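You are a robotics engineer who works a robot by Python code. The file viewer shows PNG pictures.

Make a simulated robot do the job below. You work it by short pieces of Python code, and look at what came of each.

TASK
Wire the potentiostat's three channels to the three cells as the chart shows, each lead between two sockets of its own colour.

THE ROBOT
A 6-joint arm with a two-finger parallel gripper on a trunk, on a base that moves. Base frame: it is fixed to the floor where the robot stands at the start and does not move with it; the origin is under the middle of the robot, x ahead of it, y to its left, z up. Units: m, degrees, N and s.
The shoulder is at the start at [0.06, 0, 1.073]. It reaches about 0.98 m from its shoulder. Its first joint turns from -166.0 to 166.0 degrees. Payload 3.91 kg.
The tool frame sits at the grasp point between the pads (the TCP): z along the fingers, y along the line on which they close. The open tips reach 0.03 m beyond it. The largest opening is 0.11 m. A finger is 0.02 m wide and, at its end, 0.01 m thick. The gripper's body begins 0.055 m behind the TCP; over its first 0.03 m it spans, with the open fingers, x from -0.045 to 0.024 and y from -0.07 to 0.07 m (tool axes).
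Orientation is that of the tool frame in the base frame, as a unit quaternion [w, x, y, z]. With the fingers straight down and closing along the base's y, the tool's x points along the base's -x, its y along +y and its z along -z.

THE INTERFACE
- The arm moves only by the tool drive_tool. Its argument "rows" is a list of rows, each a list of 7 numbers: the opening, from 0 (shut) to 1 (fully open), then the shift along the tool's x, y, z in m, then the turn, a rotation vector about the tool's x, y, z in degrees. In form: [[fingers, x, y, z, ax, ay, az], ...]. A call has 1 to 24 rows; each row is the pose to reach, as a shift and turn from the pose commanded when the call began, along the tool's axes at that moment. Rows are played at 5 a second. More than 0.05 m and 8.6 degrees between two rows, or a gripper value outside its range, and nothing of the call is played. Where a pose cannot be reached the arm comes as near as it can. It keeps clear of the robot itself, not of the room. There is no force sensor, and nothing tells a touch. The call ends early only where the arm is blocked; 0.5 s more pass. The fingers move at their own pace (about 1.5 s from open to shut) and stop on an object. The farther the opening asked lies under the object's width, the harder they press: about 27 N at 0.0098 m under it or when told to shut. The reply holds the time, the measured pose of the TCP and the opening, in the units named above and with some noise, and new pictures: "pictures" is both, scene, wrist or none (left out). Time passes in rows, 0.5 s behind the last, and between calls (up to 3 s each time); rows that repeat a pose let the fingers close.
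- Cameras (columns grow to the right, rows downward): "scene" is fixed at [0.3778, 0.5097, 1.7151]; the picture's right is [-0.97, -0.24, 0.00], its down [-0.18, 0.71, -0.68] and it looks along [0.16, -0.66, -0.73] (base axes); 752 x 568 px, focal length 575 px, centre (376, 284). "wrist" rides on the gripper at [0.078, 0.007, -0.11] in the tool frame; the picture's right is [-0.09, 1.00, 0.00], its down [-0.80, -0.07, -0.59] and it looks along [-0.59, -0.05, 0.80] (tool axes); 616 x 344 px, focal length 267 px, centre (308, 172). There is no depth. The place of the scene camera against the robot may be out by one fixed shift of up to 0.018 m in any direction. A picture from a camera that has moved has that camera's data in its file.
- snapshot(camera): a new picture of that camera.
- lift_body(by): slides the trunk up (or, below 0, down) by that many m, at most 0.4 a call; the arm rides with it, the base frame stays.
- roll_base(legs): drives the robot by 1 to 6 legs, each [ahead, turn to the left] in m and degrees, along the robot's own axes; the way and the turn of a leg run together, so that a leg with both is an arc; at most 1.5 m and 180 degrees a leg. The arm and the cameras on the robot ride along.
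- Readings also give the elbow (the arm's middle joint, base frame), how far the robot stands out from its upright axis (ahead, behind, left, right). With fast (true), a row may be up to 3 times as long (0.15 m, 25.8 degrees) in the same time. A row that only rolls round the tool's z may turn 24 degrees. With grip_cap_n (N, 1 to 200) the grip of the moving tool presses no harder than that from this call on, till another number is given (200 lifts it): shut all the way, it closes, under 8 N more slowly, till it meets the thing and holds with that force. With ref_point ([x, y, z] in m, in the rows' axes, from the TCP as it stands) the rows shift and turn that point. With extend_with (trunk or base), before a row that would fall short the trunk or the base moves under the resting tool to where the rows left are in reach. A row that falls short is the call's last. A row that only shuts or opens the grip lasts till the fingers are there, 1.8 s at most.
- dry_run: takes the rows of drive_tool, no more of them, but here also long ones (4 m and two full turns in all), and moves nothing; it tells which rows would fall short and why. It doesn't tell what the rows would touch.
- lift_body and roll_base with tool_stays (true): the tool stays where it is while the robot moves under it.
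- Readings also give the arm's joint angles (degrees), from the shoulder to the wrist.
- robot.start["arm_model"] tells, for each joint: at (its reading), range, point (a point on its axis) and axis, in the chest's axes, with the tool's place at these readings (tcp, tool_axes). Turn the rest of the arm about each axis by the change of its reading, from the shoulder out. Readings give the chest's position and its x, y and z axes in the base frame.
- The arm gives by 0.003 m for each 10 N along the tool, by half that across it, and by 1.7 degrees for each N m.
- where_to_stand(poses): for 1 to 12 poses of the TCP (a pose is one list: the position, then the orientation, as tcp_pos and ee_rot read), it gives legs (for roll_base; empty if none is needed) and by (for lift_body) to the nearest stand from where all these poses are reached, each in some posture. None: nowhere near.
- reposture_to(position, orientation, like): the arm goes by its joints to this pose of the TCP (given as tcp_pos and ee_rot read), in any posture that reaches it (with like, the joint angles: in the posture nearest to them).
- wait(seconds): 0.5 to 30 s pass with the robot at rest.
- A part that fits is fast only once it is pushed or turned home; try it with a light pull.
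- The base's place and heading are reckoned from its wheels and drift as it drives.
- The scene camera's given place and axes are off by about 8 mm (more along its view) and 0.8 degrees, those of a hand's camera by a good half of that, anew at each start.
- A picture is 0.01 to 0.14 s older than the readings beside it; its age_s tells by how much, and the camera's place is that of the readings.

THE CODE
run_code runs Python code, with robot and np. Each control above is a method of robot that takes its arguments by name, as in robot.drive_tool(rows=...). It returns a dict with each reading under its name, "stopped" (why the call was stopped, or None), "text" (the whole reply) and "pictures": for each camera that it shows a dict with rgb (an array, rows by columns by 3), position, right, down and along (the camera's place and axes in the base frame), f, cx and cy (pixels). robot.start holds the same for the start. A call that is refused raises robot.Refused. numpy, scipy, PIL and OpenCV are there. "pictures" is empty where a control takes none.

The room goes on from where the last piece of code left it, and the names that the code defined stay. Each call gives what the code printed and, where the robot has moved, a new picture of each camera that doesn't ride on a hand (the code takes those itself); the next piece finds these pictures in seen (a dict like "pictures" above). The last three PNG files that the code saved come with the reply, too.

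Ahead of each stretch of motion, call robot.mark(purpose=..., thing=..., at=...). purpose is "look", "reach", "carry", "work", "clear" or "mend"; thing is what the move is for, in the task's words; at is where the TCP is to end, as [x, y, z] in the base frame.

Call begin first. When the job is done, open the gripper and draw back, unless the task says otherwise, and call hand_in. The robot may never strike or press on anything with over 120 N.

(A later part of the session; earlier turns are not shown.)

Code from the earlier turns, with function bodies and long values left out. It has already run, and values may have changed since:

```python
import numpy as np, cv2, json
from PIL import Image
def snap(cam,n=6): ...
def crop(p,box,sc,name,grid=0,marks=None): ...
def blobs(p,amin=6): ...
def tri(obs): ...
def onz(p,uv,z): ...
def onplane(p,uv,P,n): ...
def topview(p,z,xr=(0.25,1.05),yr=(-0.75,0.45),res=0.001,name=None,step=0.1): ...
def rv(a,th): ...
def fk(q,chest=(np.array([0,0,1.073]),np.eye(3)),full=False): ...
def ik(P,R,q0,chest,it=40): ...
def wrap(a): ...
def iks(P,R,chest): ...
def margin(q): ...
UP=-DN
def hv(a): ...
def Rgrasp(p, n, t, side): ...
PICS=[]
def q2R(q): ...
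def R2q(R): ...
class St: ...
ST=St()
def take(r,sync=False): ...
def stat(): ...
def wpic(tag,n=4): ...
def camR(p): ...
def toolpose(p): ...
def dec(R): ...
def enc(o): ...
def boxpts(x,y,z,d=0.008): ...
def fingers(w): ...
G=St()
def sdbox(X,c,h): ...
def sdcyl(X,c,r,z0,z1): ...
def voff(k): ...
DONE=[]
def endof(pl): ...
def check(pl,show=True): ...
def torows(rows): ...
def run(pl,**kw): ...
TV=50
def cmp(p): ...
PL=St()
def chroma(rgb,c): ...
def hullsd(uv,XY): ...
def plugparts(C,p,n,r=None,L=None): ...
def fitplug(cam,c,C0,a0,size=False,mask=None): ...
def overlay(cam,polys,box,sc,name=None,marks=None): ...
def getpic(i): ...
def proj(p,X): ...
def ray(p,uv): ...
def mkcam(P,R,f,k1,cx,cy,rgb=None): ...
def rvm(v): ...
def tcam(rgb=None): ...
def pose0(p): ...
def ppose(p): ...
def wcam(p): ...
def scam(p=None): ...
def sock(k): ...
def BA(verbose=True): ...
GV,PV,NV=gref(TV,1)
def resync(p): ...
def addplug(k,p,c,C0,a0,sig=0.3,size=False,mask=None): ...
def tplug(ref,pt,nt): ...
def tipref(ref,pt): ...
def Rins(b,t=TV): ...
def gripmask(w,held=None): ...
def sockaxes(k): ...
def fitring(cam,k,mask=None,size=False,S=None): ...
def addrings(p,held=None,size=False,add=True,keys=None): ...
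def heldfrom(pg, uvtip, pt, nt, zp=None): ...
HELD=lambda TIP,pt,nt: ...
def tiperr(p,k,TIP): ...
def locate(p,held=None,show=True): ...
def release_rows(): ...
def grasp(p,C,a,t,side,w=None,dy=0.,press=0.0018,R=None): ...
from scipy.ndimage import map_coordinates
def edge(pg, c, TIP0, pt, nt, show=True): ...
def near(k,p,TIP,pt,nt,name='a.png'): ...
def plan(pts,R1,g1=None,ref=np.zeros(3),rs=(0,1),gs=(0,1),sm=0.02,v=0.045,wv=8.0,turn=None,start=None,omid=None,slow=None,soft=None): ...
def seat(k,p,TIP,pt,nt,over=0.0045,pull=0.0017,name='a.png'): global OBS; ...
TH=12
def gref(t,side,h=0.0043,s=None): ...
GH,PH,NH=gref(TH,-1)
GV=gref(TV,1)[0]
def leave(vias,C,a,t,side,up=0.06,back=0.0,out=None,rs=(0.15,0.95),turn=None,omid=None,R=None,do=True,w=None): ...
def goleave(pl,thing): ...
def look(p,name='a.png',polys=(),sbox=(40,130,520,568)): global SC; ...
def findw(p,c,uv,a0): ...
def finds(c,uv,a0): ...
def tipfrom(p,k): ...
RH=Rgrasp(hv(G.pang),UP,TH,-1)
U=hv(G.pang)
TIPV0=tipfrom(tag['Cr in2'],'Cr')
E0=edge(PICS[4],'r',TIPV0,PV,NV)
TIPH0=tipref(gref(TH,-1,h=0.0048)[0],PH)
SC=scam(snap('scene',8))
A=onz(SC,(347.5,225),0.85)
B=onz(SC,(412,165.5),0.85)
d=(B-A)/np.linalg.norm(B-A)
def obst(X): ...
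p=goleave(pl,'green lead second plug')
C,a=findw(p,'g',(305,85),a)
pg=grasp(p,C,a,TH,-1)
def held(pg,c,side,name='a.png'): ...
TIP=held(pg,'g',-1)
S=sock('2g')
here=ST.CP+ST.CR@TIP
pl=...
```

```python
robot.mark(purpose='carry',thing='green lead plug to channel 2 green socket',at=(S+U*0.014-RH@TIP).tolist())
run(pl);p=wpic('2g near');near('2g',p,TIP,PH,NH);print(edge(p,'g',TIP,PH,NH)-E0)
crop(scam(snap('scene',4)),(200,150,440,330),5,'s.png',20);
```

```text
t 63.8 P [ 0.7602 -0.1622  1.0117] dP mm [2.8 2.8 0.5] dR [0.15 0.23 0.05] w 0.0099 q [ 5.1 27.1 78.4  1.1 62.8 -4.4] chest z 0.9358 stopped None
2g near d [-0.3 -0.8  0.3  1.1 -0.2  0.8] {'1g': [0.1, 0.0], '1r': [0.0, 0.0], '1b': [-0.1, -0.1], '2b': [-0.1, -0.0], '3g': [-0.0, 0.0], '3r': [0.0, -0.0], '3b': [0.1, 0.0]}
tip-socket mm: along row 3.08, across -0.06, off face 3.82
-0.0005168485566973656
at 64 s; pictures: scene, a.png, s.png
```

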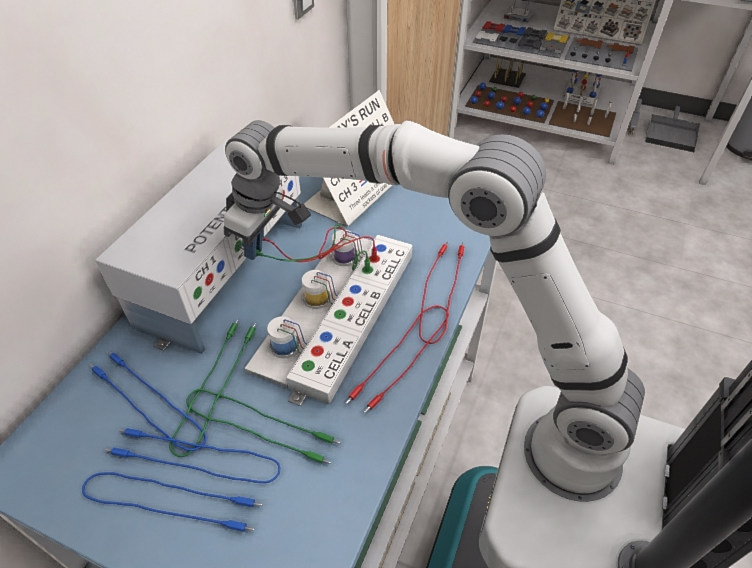

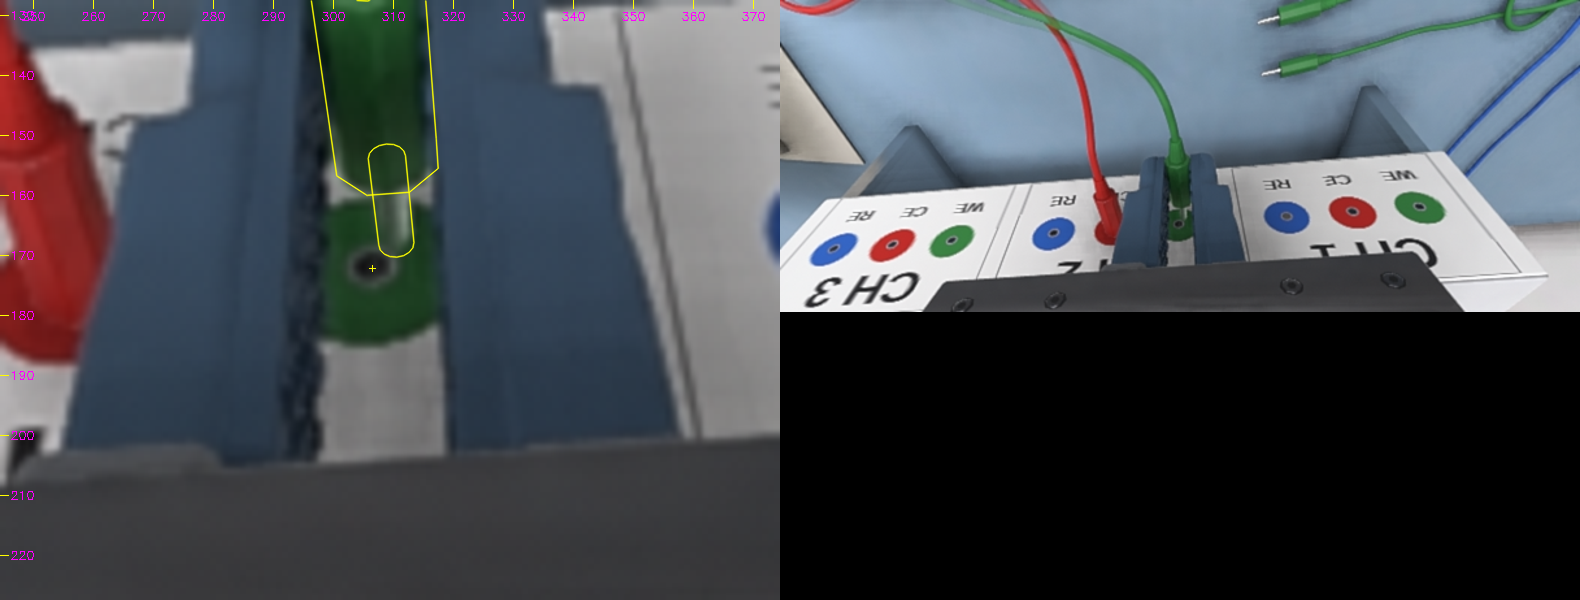

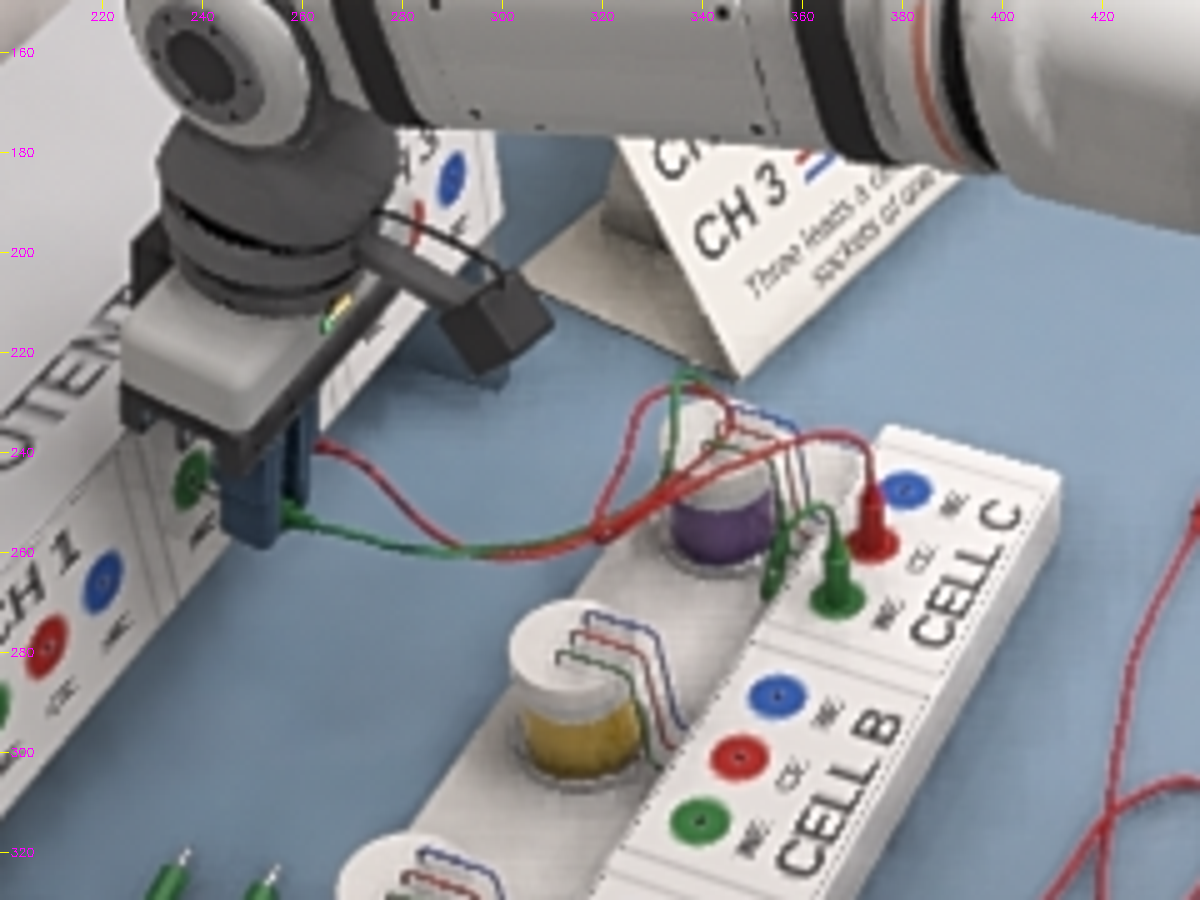

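```python
def grasp(p,C,a,t,side,w=None,dy=0.,press=0.0018,R=None,pre=None):
    ref,pt,nt=gref(t,side);R=Rgrasp(hv(a),UP,t,side) if R is None else R;sh=ppose(p)[0]-ST.CP;sh[2]*=0.5
    T=C+R[:,1]*dy-UP*press-sh
    robot.mark(purpose='reach',thing=ST.thing,at=(T-R@ref).tolist())
    pl=plan([T+UP*0.02 if pre is None else T+pre],R,None if w is None else w/0.11,ref=ref,v=0.03);pl2=plan([T],R,ref=ref,v=0.012,start=endof(pl));check(pl);check(pl2)
    assert pl['m']>0.5 and pl2['m']>0.5
    rows=pl['rows']+pl2['rows']
    run(rows+[(rows[-1][0],R,0.0)]);g=wpic('grip');P,Rr=ppose(g)
    print('corner height over table mm %.1f'%(((P+Rr@np.array([-side*.0095,0,.03]))[2]-0.8503)*1e3));return g
def seat(k,p,TIP,pt,nt,over=None,pull=None,name='a.png'):
    H=k[0] in '123';over=over or (0.0038 if H else 0.0045);pull=pull or (0.0013 if H else 0.0017)
    resync(p);S=sock(k);n=sockaxes(k)[2];R=ST.CR.copy();Rm=ppose(p)[1];d=ST.CP+Rm@TIP-S;h0=d@n;lat=np.linalg.norm(d-h0*n)
    robot.mark(purpose='work',thing=ST.thing+' into its socket',at=(S-n*0.014-R@TIP).tolist())
    hs=([h0-0.0005] if lat>0.0015 else [])+[(h0+0.001)/2,0.001,-0.002,-0.006,-0.010,-0.014,-0.014-over*0.7,-0.014-over]
    run([(S+n*h-Rm@TIP,R,0.0) for h in hs]);p1=wpic(k+' in');locate(p1,HELD(TIP,pt,nt),False);d1=tiperr(p1,k,TIP)
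    c=proj(tcam(),TIP-pt*0.022).astype(int);box=(c[0]-65,c[1]-45,c[0]+65,c[1]+50)
    ims=[overlay(tcam(p1['rgb']),HELD(TIP,pt,nt)[:1],box,6,None,[proj(wcam(p1),S)])];ok=d1@n<-0.0130
    if ok:
        run([(S+n*h-Rm@TIP,R,0.0) for h in (d1@n-0.0005,d1@n+pull)]);p2=wpic(k+' pull');locate(p2,HELD(TIP,pt,nt),False);d2=tiperr(p2,k,TIP)
        ims.append(crop(p2,box,6,None,10,[proj(wcam(p2),S)]));ok=(d2-d1)@n<0.0007
    Image.fromarray(np.hstack(ims)).save(name);print('SEATED' if ok else 'NOT SURE')
    if ok: DONE.append(k)
    return ok
ST.thing='green lead plug'
ok=seat('2g',p,TIP,PH,NH)
SC=scam(snap('scene',10));crop(SC,(70,310,290,500),6.5,'s.png',20);
```

```text
t 66.4 P [ 0.7759 -0.1687  1.0114] dP mm [-4.   0.4  0.1] dR [0.53 0.77 0.2 ] w 0.0099 q [ 5.4 30.4 73.   1.3 65.5 -4.8] chest z 0.9354 stopped None
tip-socket mm: along row 0.07, across -0.05, off face -13.83
t 67.0 P [ 0.7755 -0.1686  1.011 ] dP mm [ 0.7 -0.4 -0.3] dR [ 0.35 -0.01  0.19] w 0.0099 q [ 5.4 29.6 74.4  1.3 64.1 -4.8] chest z 0.9363 stopped None
tip-socket mm: along row 0.07, across -0.01, off face -13.82
SEATED
at 67 s; pictures: scene, a.png, s.png
```

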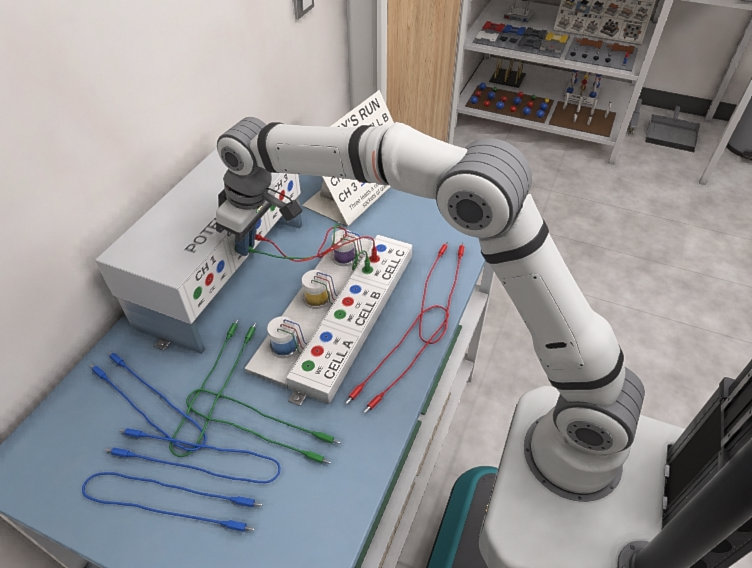

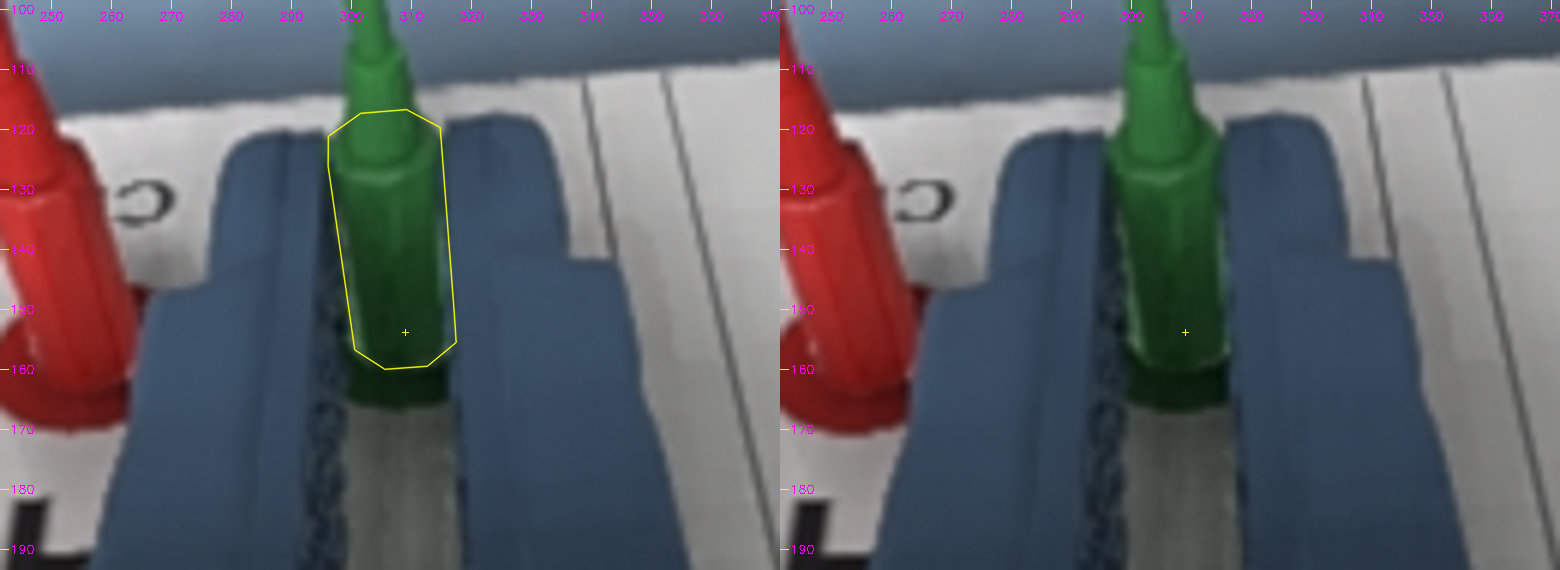

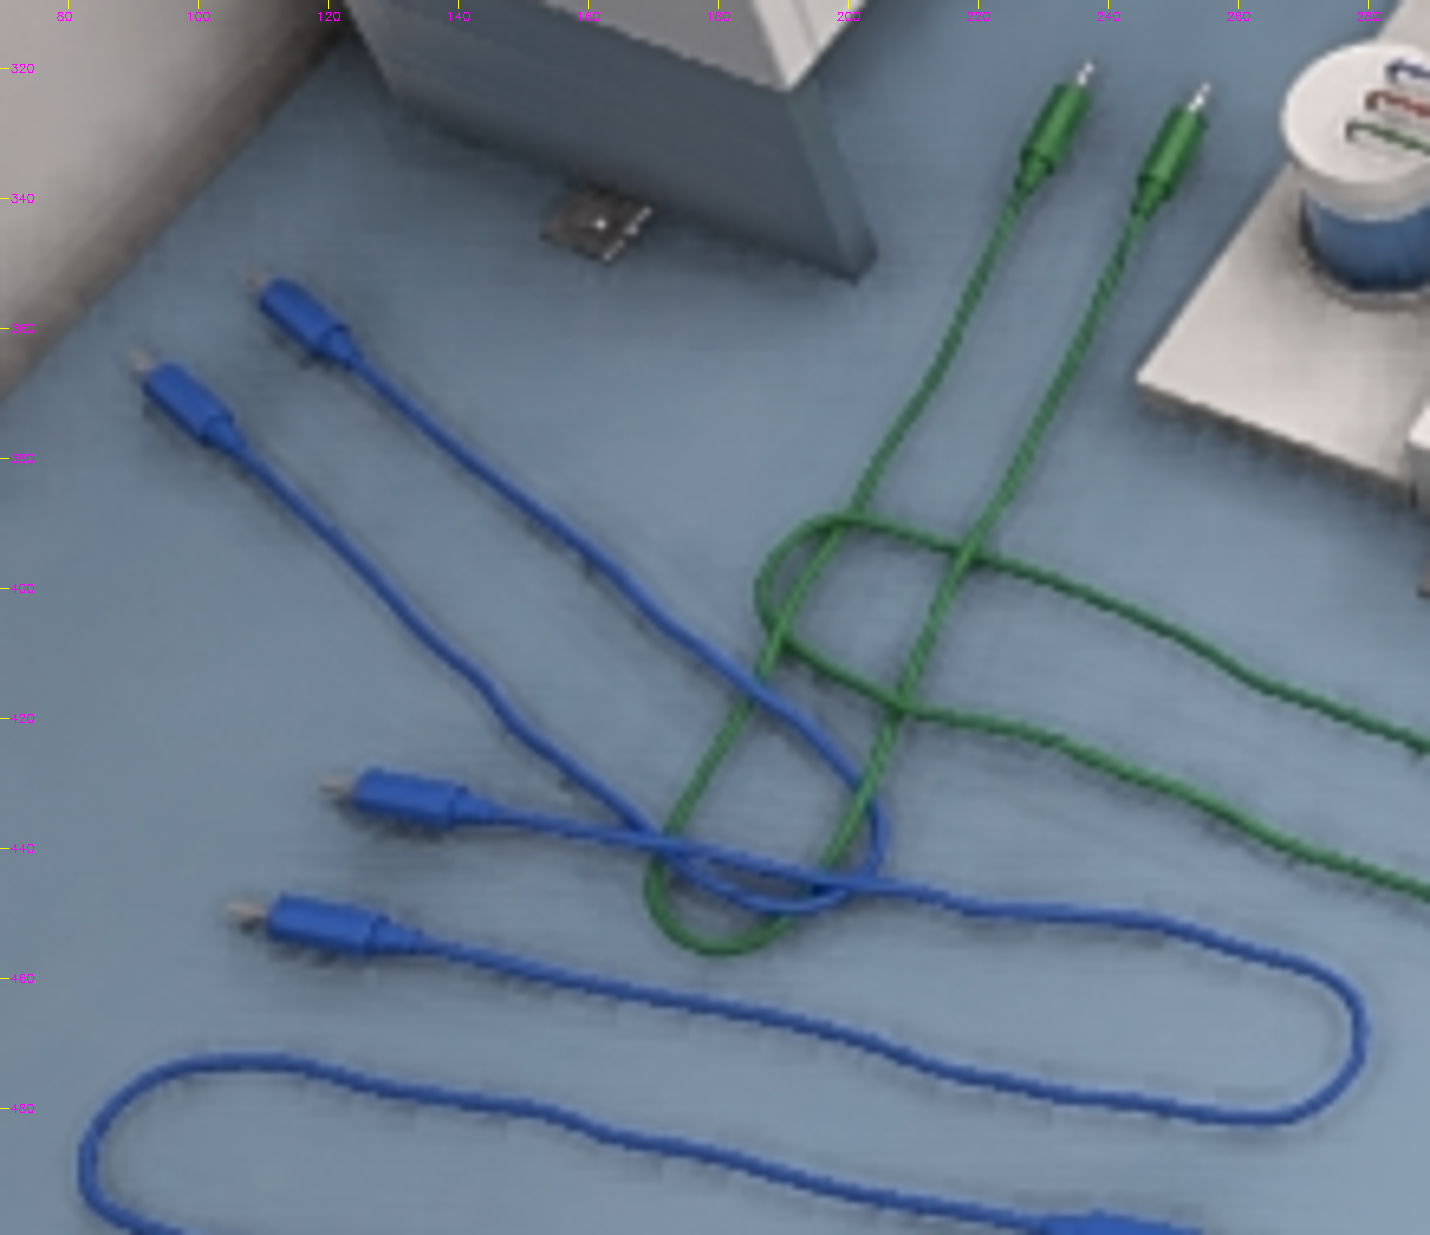

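```python
PLG={}
for k,(c,uv,a0) in {'B2a':('b',(132,432.7),0),'B2b':('b',(119,452),0),'B3a':('b',(115.5,357.7),-25),'B3b':('b',(98.5,371.5),-25),'B1a':('b',(245,501.3),182),'B1b':('b',(236,525.3),182),'G2F':('g',(232.5,328.5),-90),'G2N':('g',(250.3,332.3),-90),'G1a':('g',(325,437.3),172),'G1b':('g',(315.3,456.8),172)}.items():
    print(k,end=' ');PLG[k]=finds(c,uv,a0)
C,a=PLG['B2a']
pl=leave([np.array([0.75,-0.02,1.05]),C+np.array([-0.03,-0.02,0.13])],C,a,TH,-1,up=0.055,out=UP*0.05-U*0.02)
check(plan([C],pl['rows'][-1][1],ref=GH,start=endof(pl)))
p=goleave(pl,'blue lead plug')
look(p,polys=plugparts(C,hv(a),UP),sbox=(200,150,440,330))
```

```text
B2a scene [0.8657 0.1561 0.8554] 2.0 0.977
B2b scene [0.8681 0.1915 0.8554] 1.6 0.973
B3a scene [0.9691 0.0309 0.8554] -25.0 0.978
B3b scene [0.9844 0.0631 0.8554] -26.3 0.978
B1a scene [0.6475 0.2207 0.8554] 182.0 0.97
B1b scene [0.6462 0.2563 0.8554] 182.1 0.968
G2F scene [ 0.7943 -0.078   0.8554] -90.9 0.962
G2N scene [ 0.7584 -0.0771  0.8554] -90.7 0.959
G1a scene [0.5612 0.0939 0.8554] 171.5 0.956
G1b scene [0.5671 0.1295 0.8554] 171.5 0.953
rows 12 turn 0 margin 46 err 0.0000 min|j6| 65 dq [4, 5, 5, 1, 3, 3] qend [-23, 46, 57, -3, 65, 13] close: {'f:pot': 13, 'f:plugs': 9}
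rows 3 turn 0 margin 52 err 0.0000 min|j6| 58 dq [0, 1, 2, 0, 3, 0] qend [-23, 48, 62, -3, 58, 14] close: {'f:table': 1}
t 68.8 P [ 0.7521 -0.1184  1.0658] dP mm [ 0.9 -1.3 -0.6] dR [ 0.06 -0.12 -0.05] w 0.0258 q [ 1.  23.4 75.6  0.3 68.9 -0.5] chest z 0.9363 stopped None
t 71.1 P [0.8586 0.1542 0.9371] dP mm [-0.2 -1.7 -0.3] dR [-0.2  -0.06 -0.02] w 0.0258 q [-23.1  46.3  56.8  -3.   65.3  13.2] chest z 0.9362 stopped None
at 71 s; pictures: scene, a.png, s.png
```

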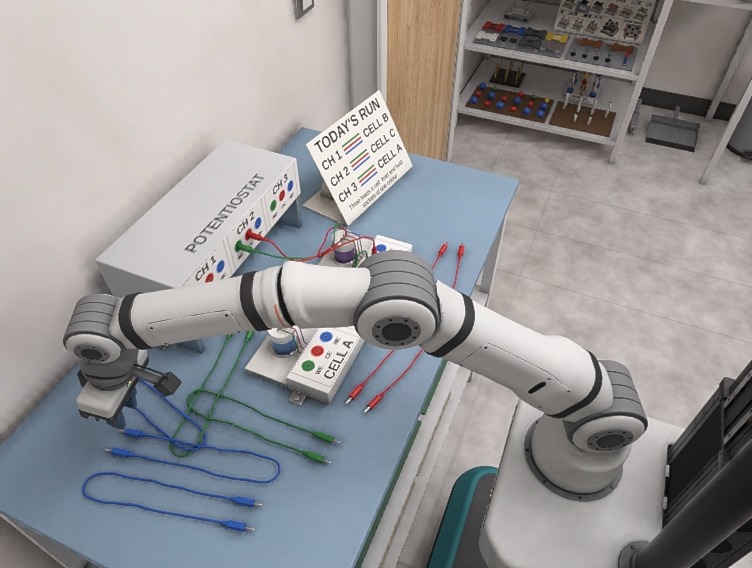

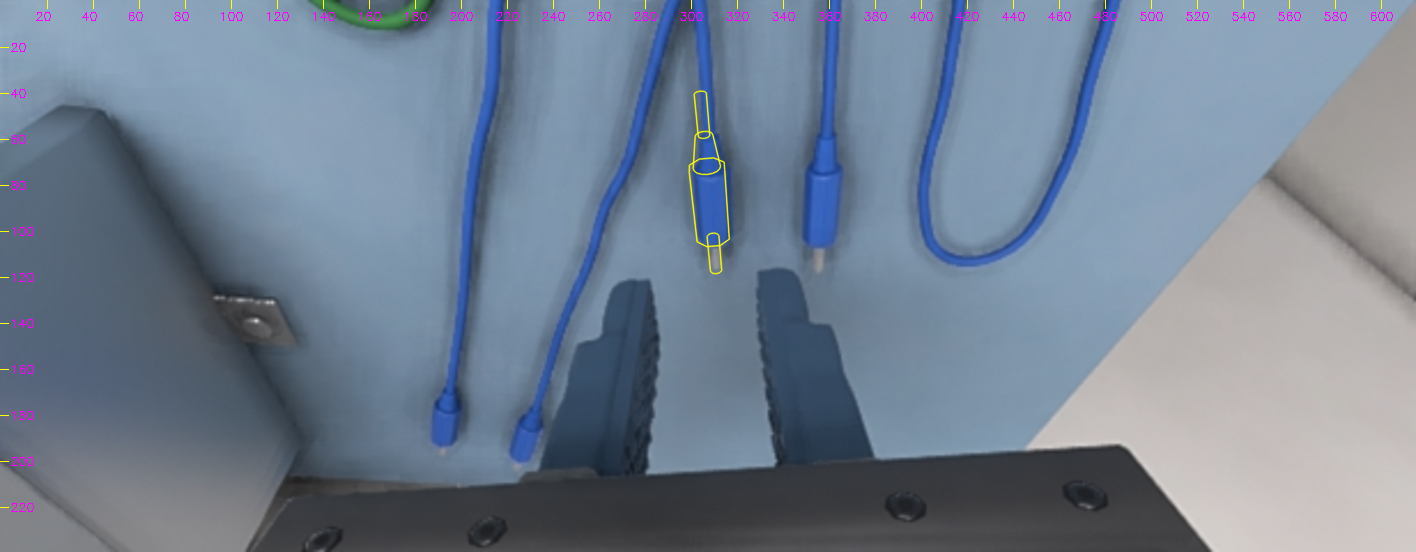

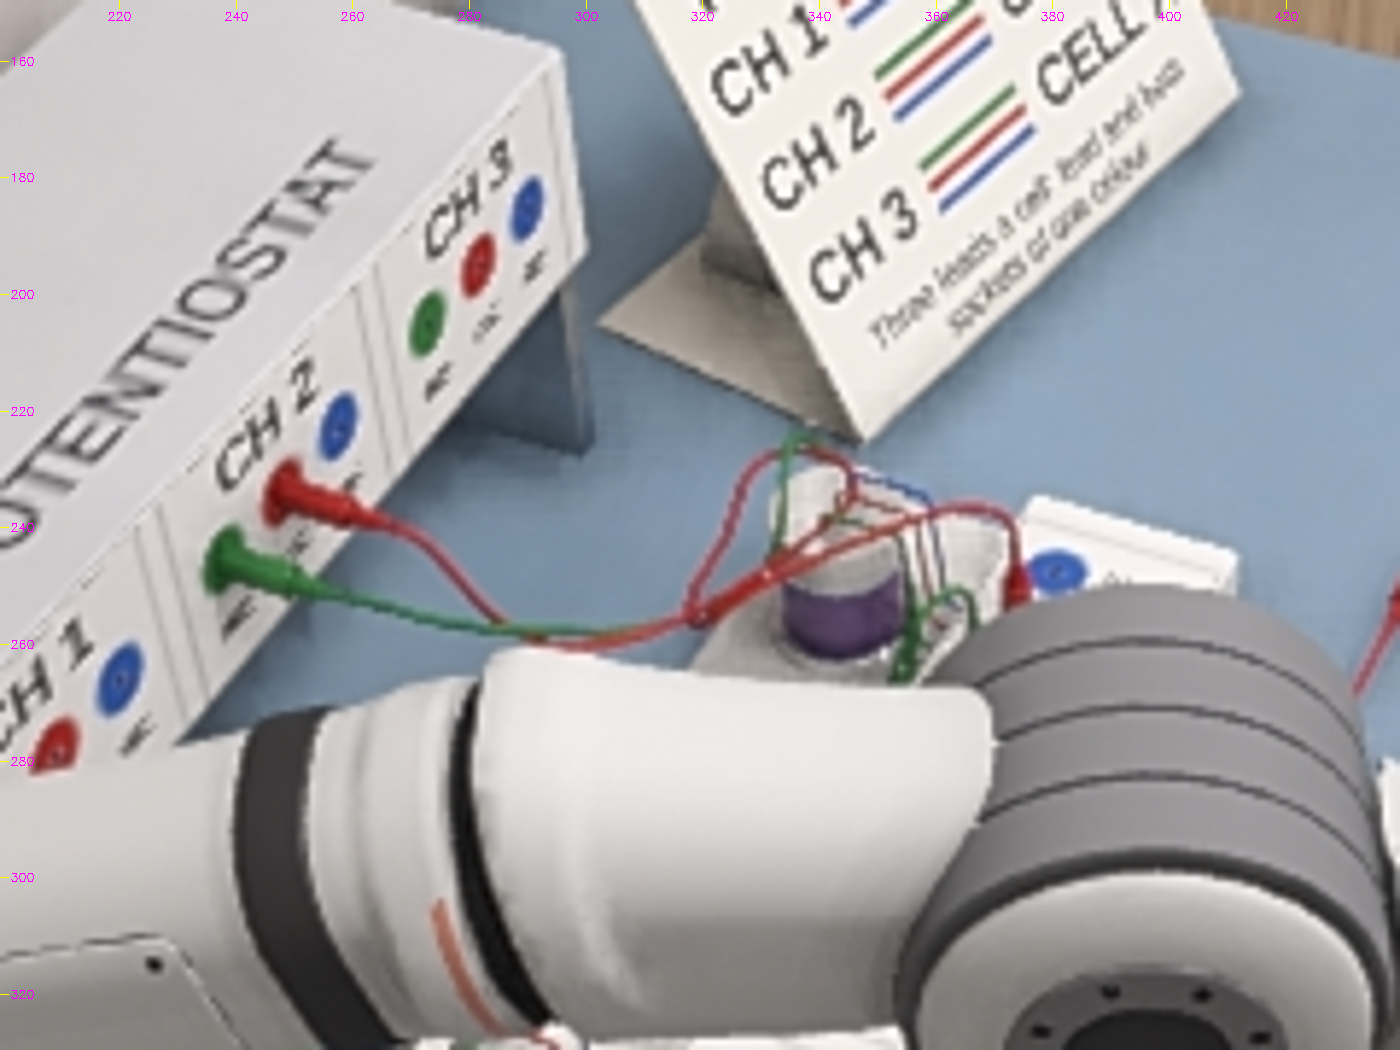

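```python
C,a=findw(p,'b',(308.5,89),a)
pg=grasp(p,C,a,TH,-1,w=0.022)
TIP=held(pg,'b',-1)
S=sock('2b');here=ST.CP+ST.CR@TIP
pl=plan([here+UP*0.11+np.array([-0.04,-0.01,0]),np.array([0.785,0.01,1.02]),S-U*0.04+UP*0.04+hv(80)*0.03,S-U*0.03+UP*0.002,S-U*0.005],RH,ref=TIP,rs=(0.08,0.8),sm=0.012,slow=0.008);check(pl);
```

```text
wrist [0.8658 0.1573 0.8554] 0.5 0.975
rows 3 turn 0 margin 51 err 0.0000 min|j6| 61 dq [0, 1, 1, 0, 2, 1] qend [-23, 48, 60, -3, 61, 15] close: {'f:table': 19}
rows 3 turn 0 margin 55 err 0.0000 min|j6| 58 dq [0, 0, 1, 0, 1, 0] qend [-23, 49, 62, -3, 58, 15] close: {'f:table': -1}
t 73.2 P [0.8604 0.1572 0.8813] dP mm [ 1.2 -1.8  0.4] dR [-0.16 -0.06 -0.07] w 0.0102 q [-23.4  48.4  61.5  -3.4  58.4  15.5] chest z 0.9362 stopped None
corner height over table mm -0.7
axial shift mm 0.3 w 0.0102
rows 15 turn 0 margin 49 err 0.0000 min|j6| 59 dq [4, 5, 5, 1, 3, 5] qend [12, 28, 77, 3, 63, -12] close: {'f:table': 19, 'f:pot': 23, 'f:plugs': 18}
at 73 s; pictures: scene, a.png
```

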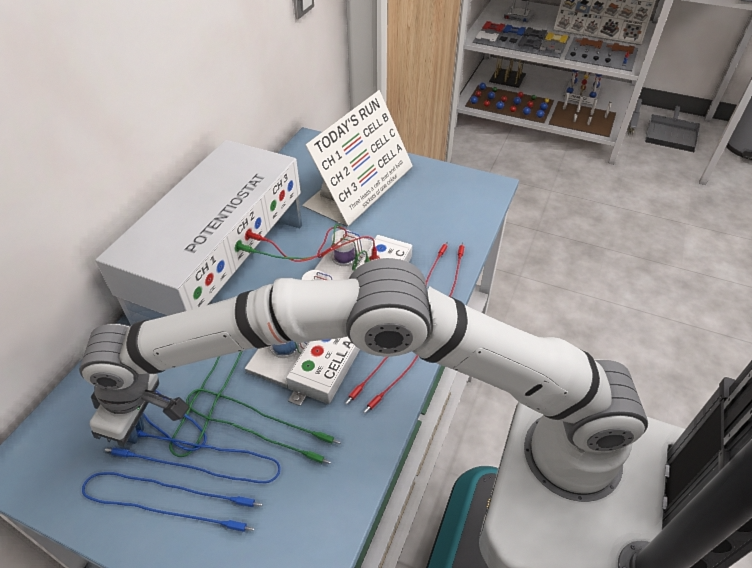

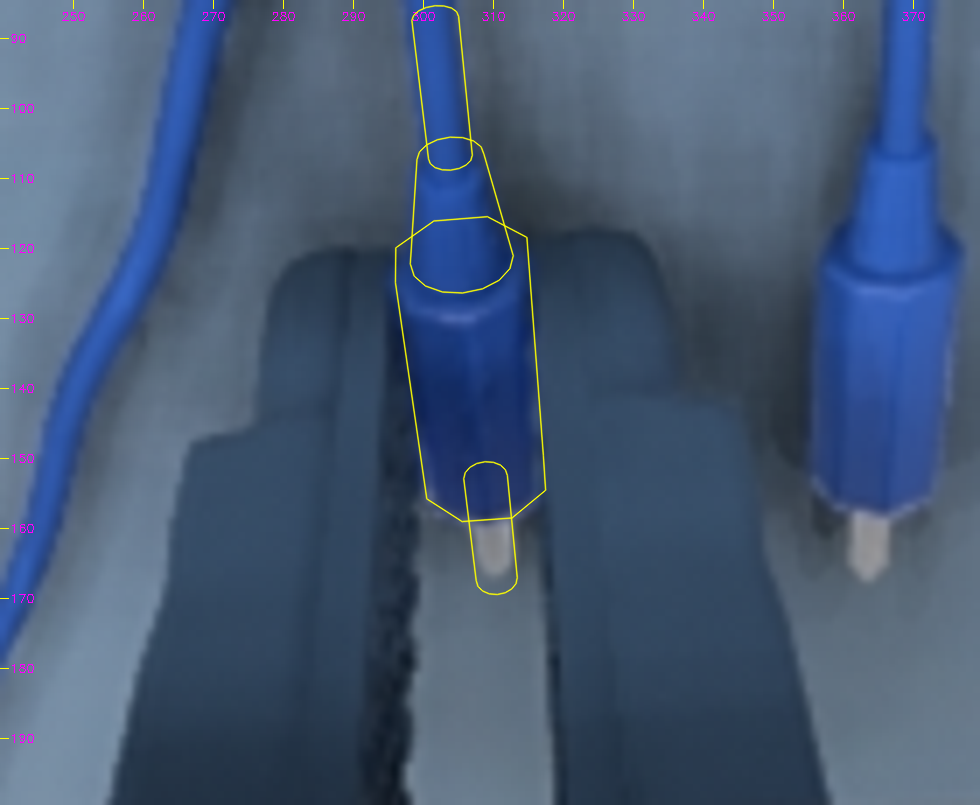

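```python
grips=[q for q in PICS if q['tag']=='grip'];print([q['i'] for q in grips])
def strip(q,T0=TIPH0,pt=PH,nt=NH,y0=95,y1=178):
    tc=tcam();uv=proj(tc,np.array([T0+nt*0.005,T0-pt*0.045+nt*0.005]));ys=np.arange(y0,y1,0.1);xs=uv[0,0]+(ys-uv[0,1])*(uv[1,0]-uv[0,0])/(uv[1,1]-uv[0,1])
    dx=np.arange(-13,13,0.1);return np.clip(np.stack([map_coordinates(q['rgb'][...,c],[ys[:,None]+0*dx,xs[:,None]+dx],order=3) for c in range(3)],-1)*1.5,0,255).astype(np.uint8)
def strips(qs,name='a.png',**kw):
    a=np.hstack([strip(q,**kw) for q in qs]).copy();y0=kw.get('y0',95)
    for y in range(100,kw.get('y1',178),5):
        cv2.putText(a,str(y),(0,int((y-y0)*10)+4),0,0.4,(255,255,0),1)
        for j in range(len(qs)): cv2.line(a,(j*260+28,int((y-y0)*10)),(j*260+45,int((y-y0)*10)),(255,255,0),1)
    Image.fromarray(a).save(name)
tag={q['tag']:q for q in PICS}
strips([grips[1],tag['2r near'],grips[2],tag['2g near'],pg])
def pitched(T,pt,nt,th):
    th=np.radians(th);p2=pt*np.cos(th)-nt*np.sin(th);n2=nt*np.cos(th)+pt*np.sin(th);E=T-pt*PL.pin-nt*0.0052
    return E+n2*0.0052+p2*PL.pin,p2,n2
def feats(T,pt,nt):
    return proj(tcam(),np.array([T-pt*.049+nt*.0026,T-pt*.039+nt*.0054,T-pt*.014+nt*.0054,T+nt*0.0005]))[:,1]
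for th in (0,3,6,9): print(th,feats(*pitched(TIP,PH,NH,th)))
```

```text
[12, 17, 23, 28]
0 [109.8167 127.7405 158.7553 167.7724]
3 [112.5897 130.0739 159.3477 167.2347]
6 [115.5111 132.4738 159.902  166.6482]
9 [118.5697 134.9307 160.4168 166.0147]
at 73 s; pictures: a.png
```

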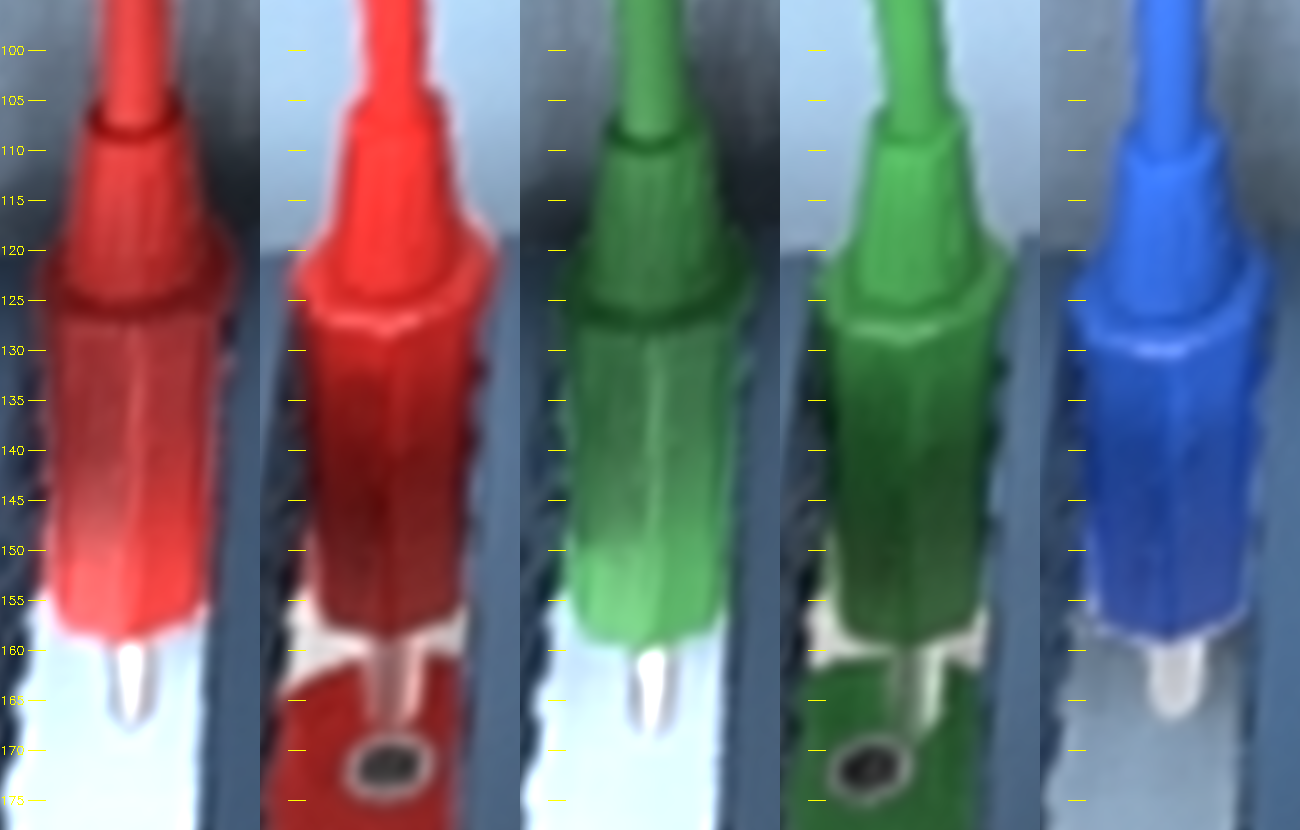

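```python
TIP,pt,nt=pitched(TIP-PH*0.0003,PH,NH,4.0)
RH2=Rgrasp(U,UP,TH+4,-1);print(RH2@pt)
here=ST.CP+ST.CR@TIP
pl=plan([here+UP*0.11+np.array([-0.04,-0.01,0]),np.array([0.785,0.01,1.02]),S-U*0.04+UP*0.04+hv(80)*0.03,S-U*0.03+UP*0.002,S-U*0.005],RH2,ref=TIP,rs=(0.08,0.8),sm=0.012,slow=0.008);check(pl)
robot.mark(purpose='carry',thing='blue lead plug to channel 2 blue socket',at=(S+U*0.014-RH2@TIP).tolist())
run(pl);p=wpic('2b near');near('2b',p,TIP,pt,nt);strips([pg,p],'b.png')
```

```text
[ 0.9846 -0.175  -0.    ]
rows 15 turn 0 margin 50 err 0.0000 min|j6| 57 dq [4, 5, 5, 1, 3, 5] qend [12, 26, 81, 4, 57, -13] close: {'f:table': 19, 'f:pot': 23, 'f:plugs': 18}
t 76.6 P [ 0.745  -0.2329  1.0101] dP mm [ 0.4 -1.   0.3] dR [-0.23 -0.01  0.2 ] w 0.0101 q [ 12.4  26.1  80.9   3.5  57.3 -12.9] chest z 0.9362 stopped None
2b near d [ 0.1 -0.6  0.1 -1.   0.2  0.7] {'1g': [0.1, 0.0], '1r': [-0.0, -0.0], '1b': [-0.0, -0.0], '3g': [0.0, 0.0], '3r': [0.0, 0.0], '3b': [-0.0, 0.0]}
tip-socket mm: along row -1.84, across -0.58, off face 4.93
at 77 s; pictures: scene, a.png, b.png
```

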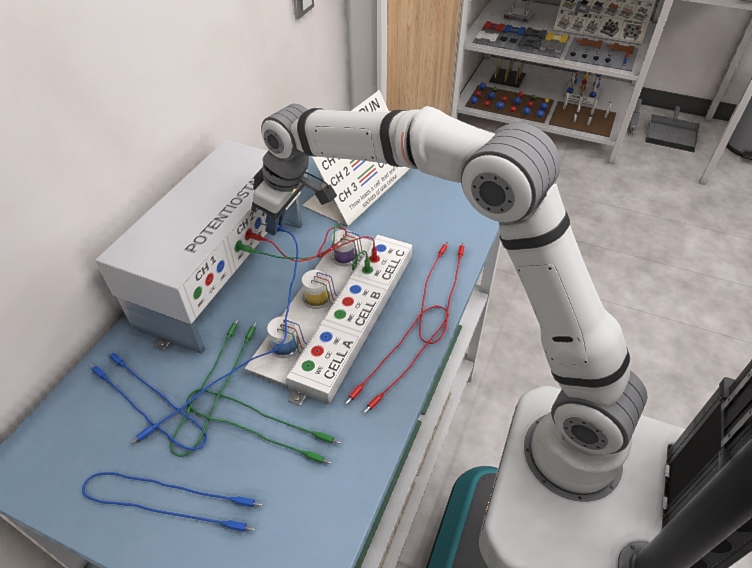

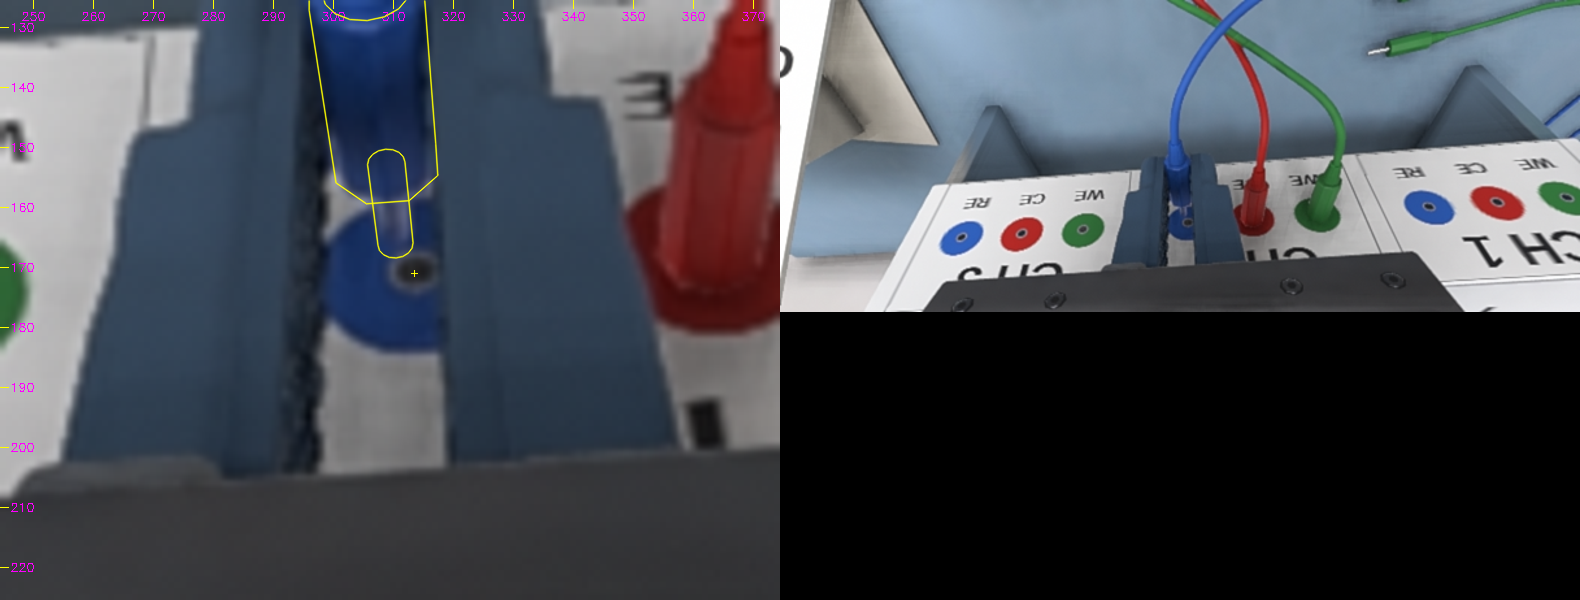

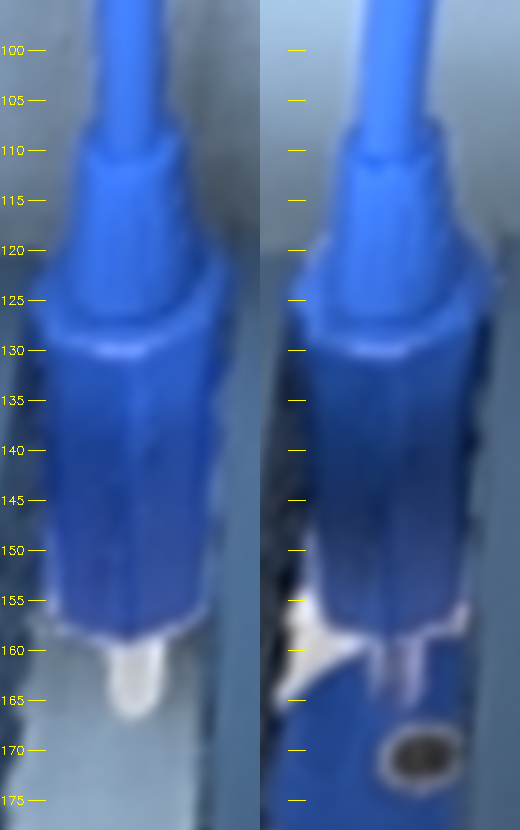

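```python
ok=seat('2b',p,TIP,pt,nt)
SC=scam(snap('scene',10));crop(SC,(80,340,240,490),8,'s.png',10);
```

```text
t 78.6 P [ 0.7641 -0.2352  1.0103] dP mm [-3.   0.7  0.6] dR [ 0.11  0.76 -0.12] w 0.0101 q [ 11.8  29.3  75.6   3.3  60.  -11.9] chest z 0.9362 stopped None
tip-socket mm: along row 0.21, across 0.29, off face -13.68
t 79.1 P [ 0.7638 -0.2351  1.0099] dP mm [ 2.1 -0.2  0.2] dR [-0.09 -0.15 -0.13] w 0.0101 q [ 11.9  28.8  76.5   3.3  58.9 -12. ] chest z 0.9362 stopped None
tip-socket mm: along row 0.14, across 0.27, off face -13.79
SEATED
at 79 s; pictures: scene, a.png, s.png
```

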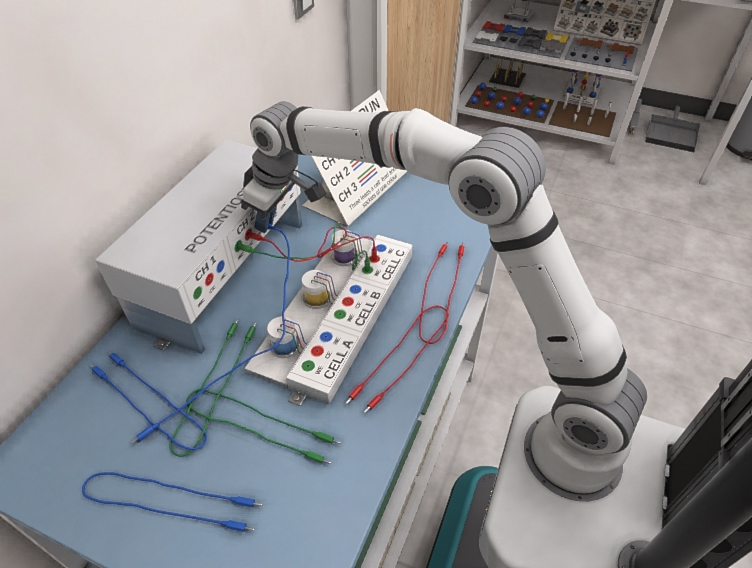

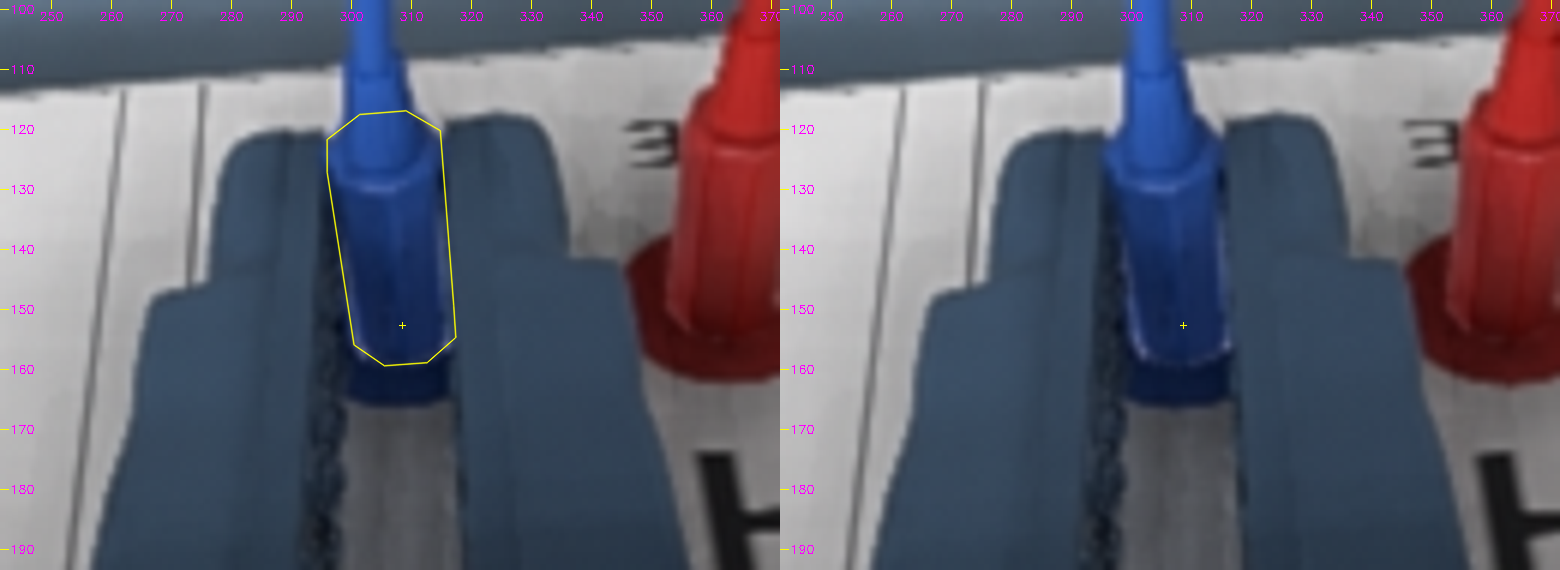

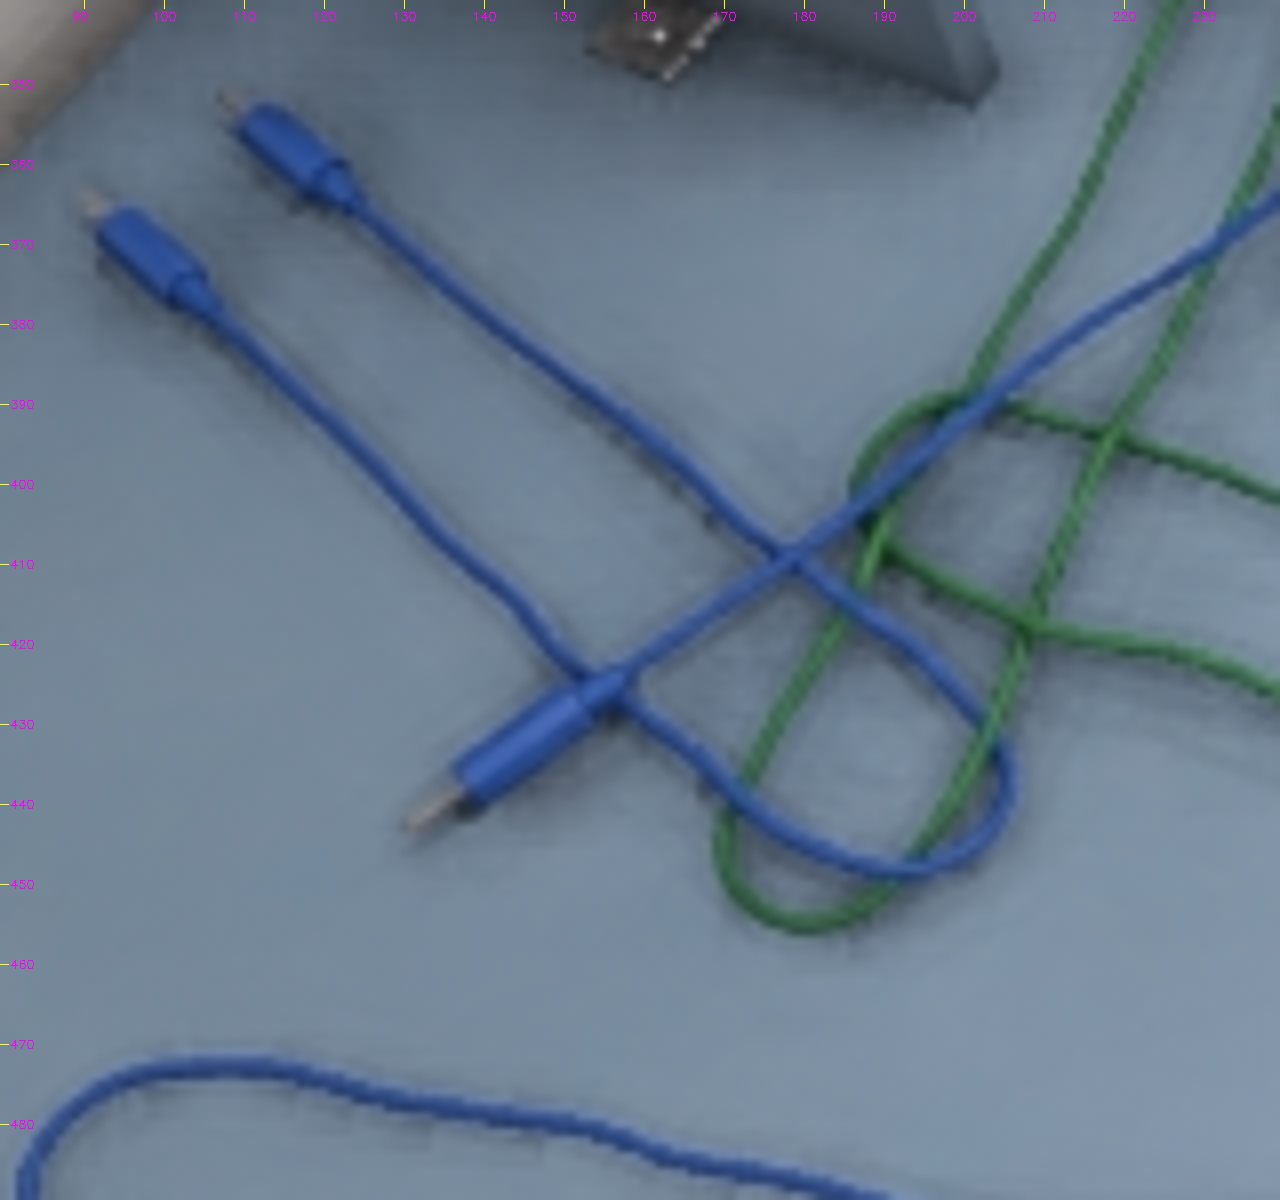

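```python
C,a=finds('b',(145.5,432.3),55)
pl=leave([np.array([0.74,-0.05,1.05]),C-hv(a)*0.06+UP*0.12],C,a,TV,1,up=0.055,back=0.035,out=UP*0.05-U*0.02)
print(np.round(pl['Q']).astype(int).T)
g_=plan([C],pl['rows'][-1][1],ref=GV,start=endof(pl));check(g_)
S=sock('Cb');RI=Rins(G.ang)
c_=plan([C+UP*0.12-hv(a)*0.02,np.array([0.74,-0.05,1.08]),np.array([0.66,-0.30,1.10]),S+UP*0.12+hv(G.ang)*0.02,S+UP*0.04,S+UP*0.005],RI,ref=TIPV0,start=endof(g_),rs=(0.05,0.8),slow=0.008);check(c_)
print(np.round(c_['Q']).astype(int).T)
```

```text
scene [0.8465 0.1515 0.8554] 57.9 0.768
rows 20 turn 0 margin 52 err 0.0000 min|j6| 46 dq [2, 3, 2, 6, 3, 8] qend [-8, 34, 91, 65, 46, 76] close: {'f:pot': 12, 'f:plugs': 7, 'b:pot': 14}
[[ 12  12   9   7   6   5   4   3   2   1   0  -1  -2  -2  -3  -4  -6  -6  -7  -8]
 [ 27  24  22  20  19  18  17  16  16  17  18  19  20  21  23  25  27  29  32  34]
 [ 77  77  79  81  83  84  85  86  87  88  89  89  89  89  89  89  89  90  91  91]
 [  3   3   4   7  10  13  15  18  21  25  28  31  35  39  43  47  52  57  64  65]
 [ 61  63  63  63  63  62  62  61  60  59  58  57  55  54  53  52  51  49  48  46]
 [-12 -11  -5   3  10  17  23  30  36  42  48  53  58  63  68  72  76  79  79  76]]
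rows 3 turn 0 margin 56 err 0.0000 min|j6| 43 dq [1, 3, 1, 2, 2, 2] qend [-10, 41, 89, 70, 43, 72] close: {'f:table': 1, 'b:pot': 13, 'b:leg': 21}
rows 25 turn 0 margin 21 err 0.0000 min|j6| 26 dq [3, 4, 7, 9, 5, 12] qend [39, 9, 126, 65, 26, -93] close: {'f:table': 21, 'f:panel': 21, 'f:plugs': 6, 'b:pot': 13, 'b:leg': 25}
[[-10  -9  -8  -7  -5  -2   0   2   4   6   8  10  13  15  18  21  25  28  31  34  37  38  39  39  39]
 [ 38  34  30  26  23  20  17  14  12  10   9   8   7   6   6   6   6   6   4   2   2   4   6   8   9]
 [ 89  89  89  90  91  92  93  93  93  93  93  94  94  94  94  94  94  95 101 108 114 120 124 125 126]
 [ 68  64  58  52  49  45  42  39  36  33  31  30  28  27  26  26  26  26  29  33  40  47  56  61  65]
 [ 44  45  46  47  48  49  50  51  52  53  53  53  53  52  52  51  50  49  44  39  36  32  28  26  26]
 [ 74  77  77  74  69  64  58  53  47  41  33  25  17   9   0  -9 -19 -30 -42 -53 -63 -72 -83 -89 -93]]
at 79 s; pictures: none, as the robot has not moved
```

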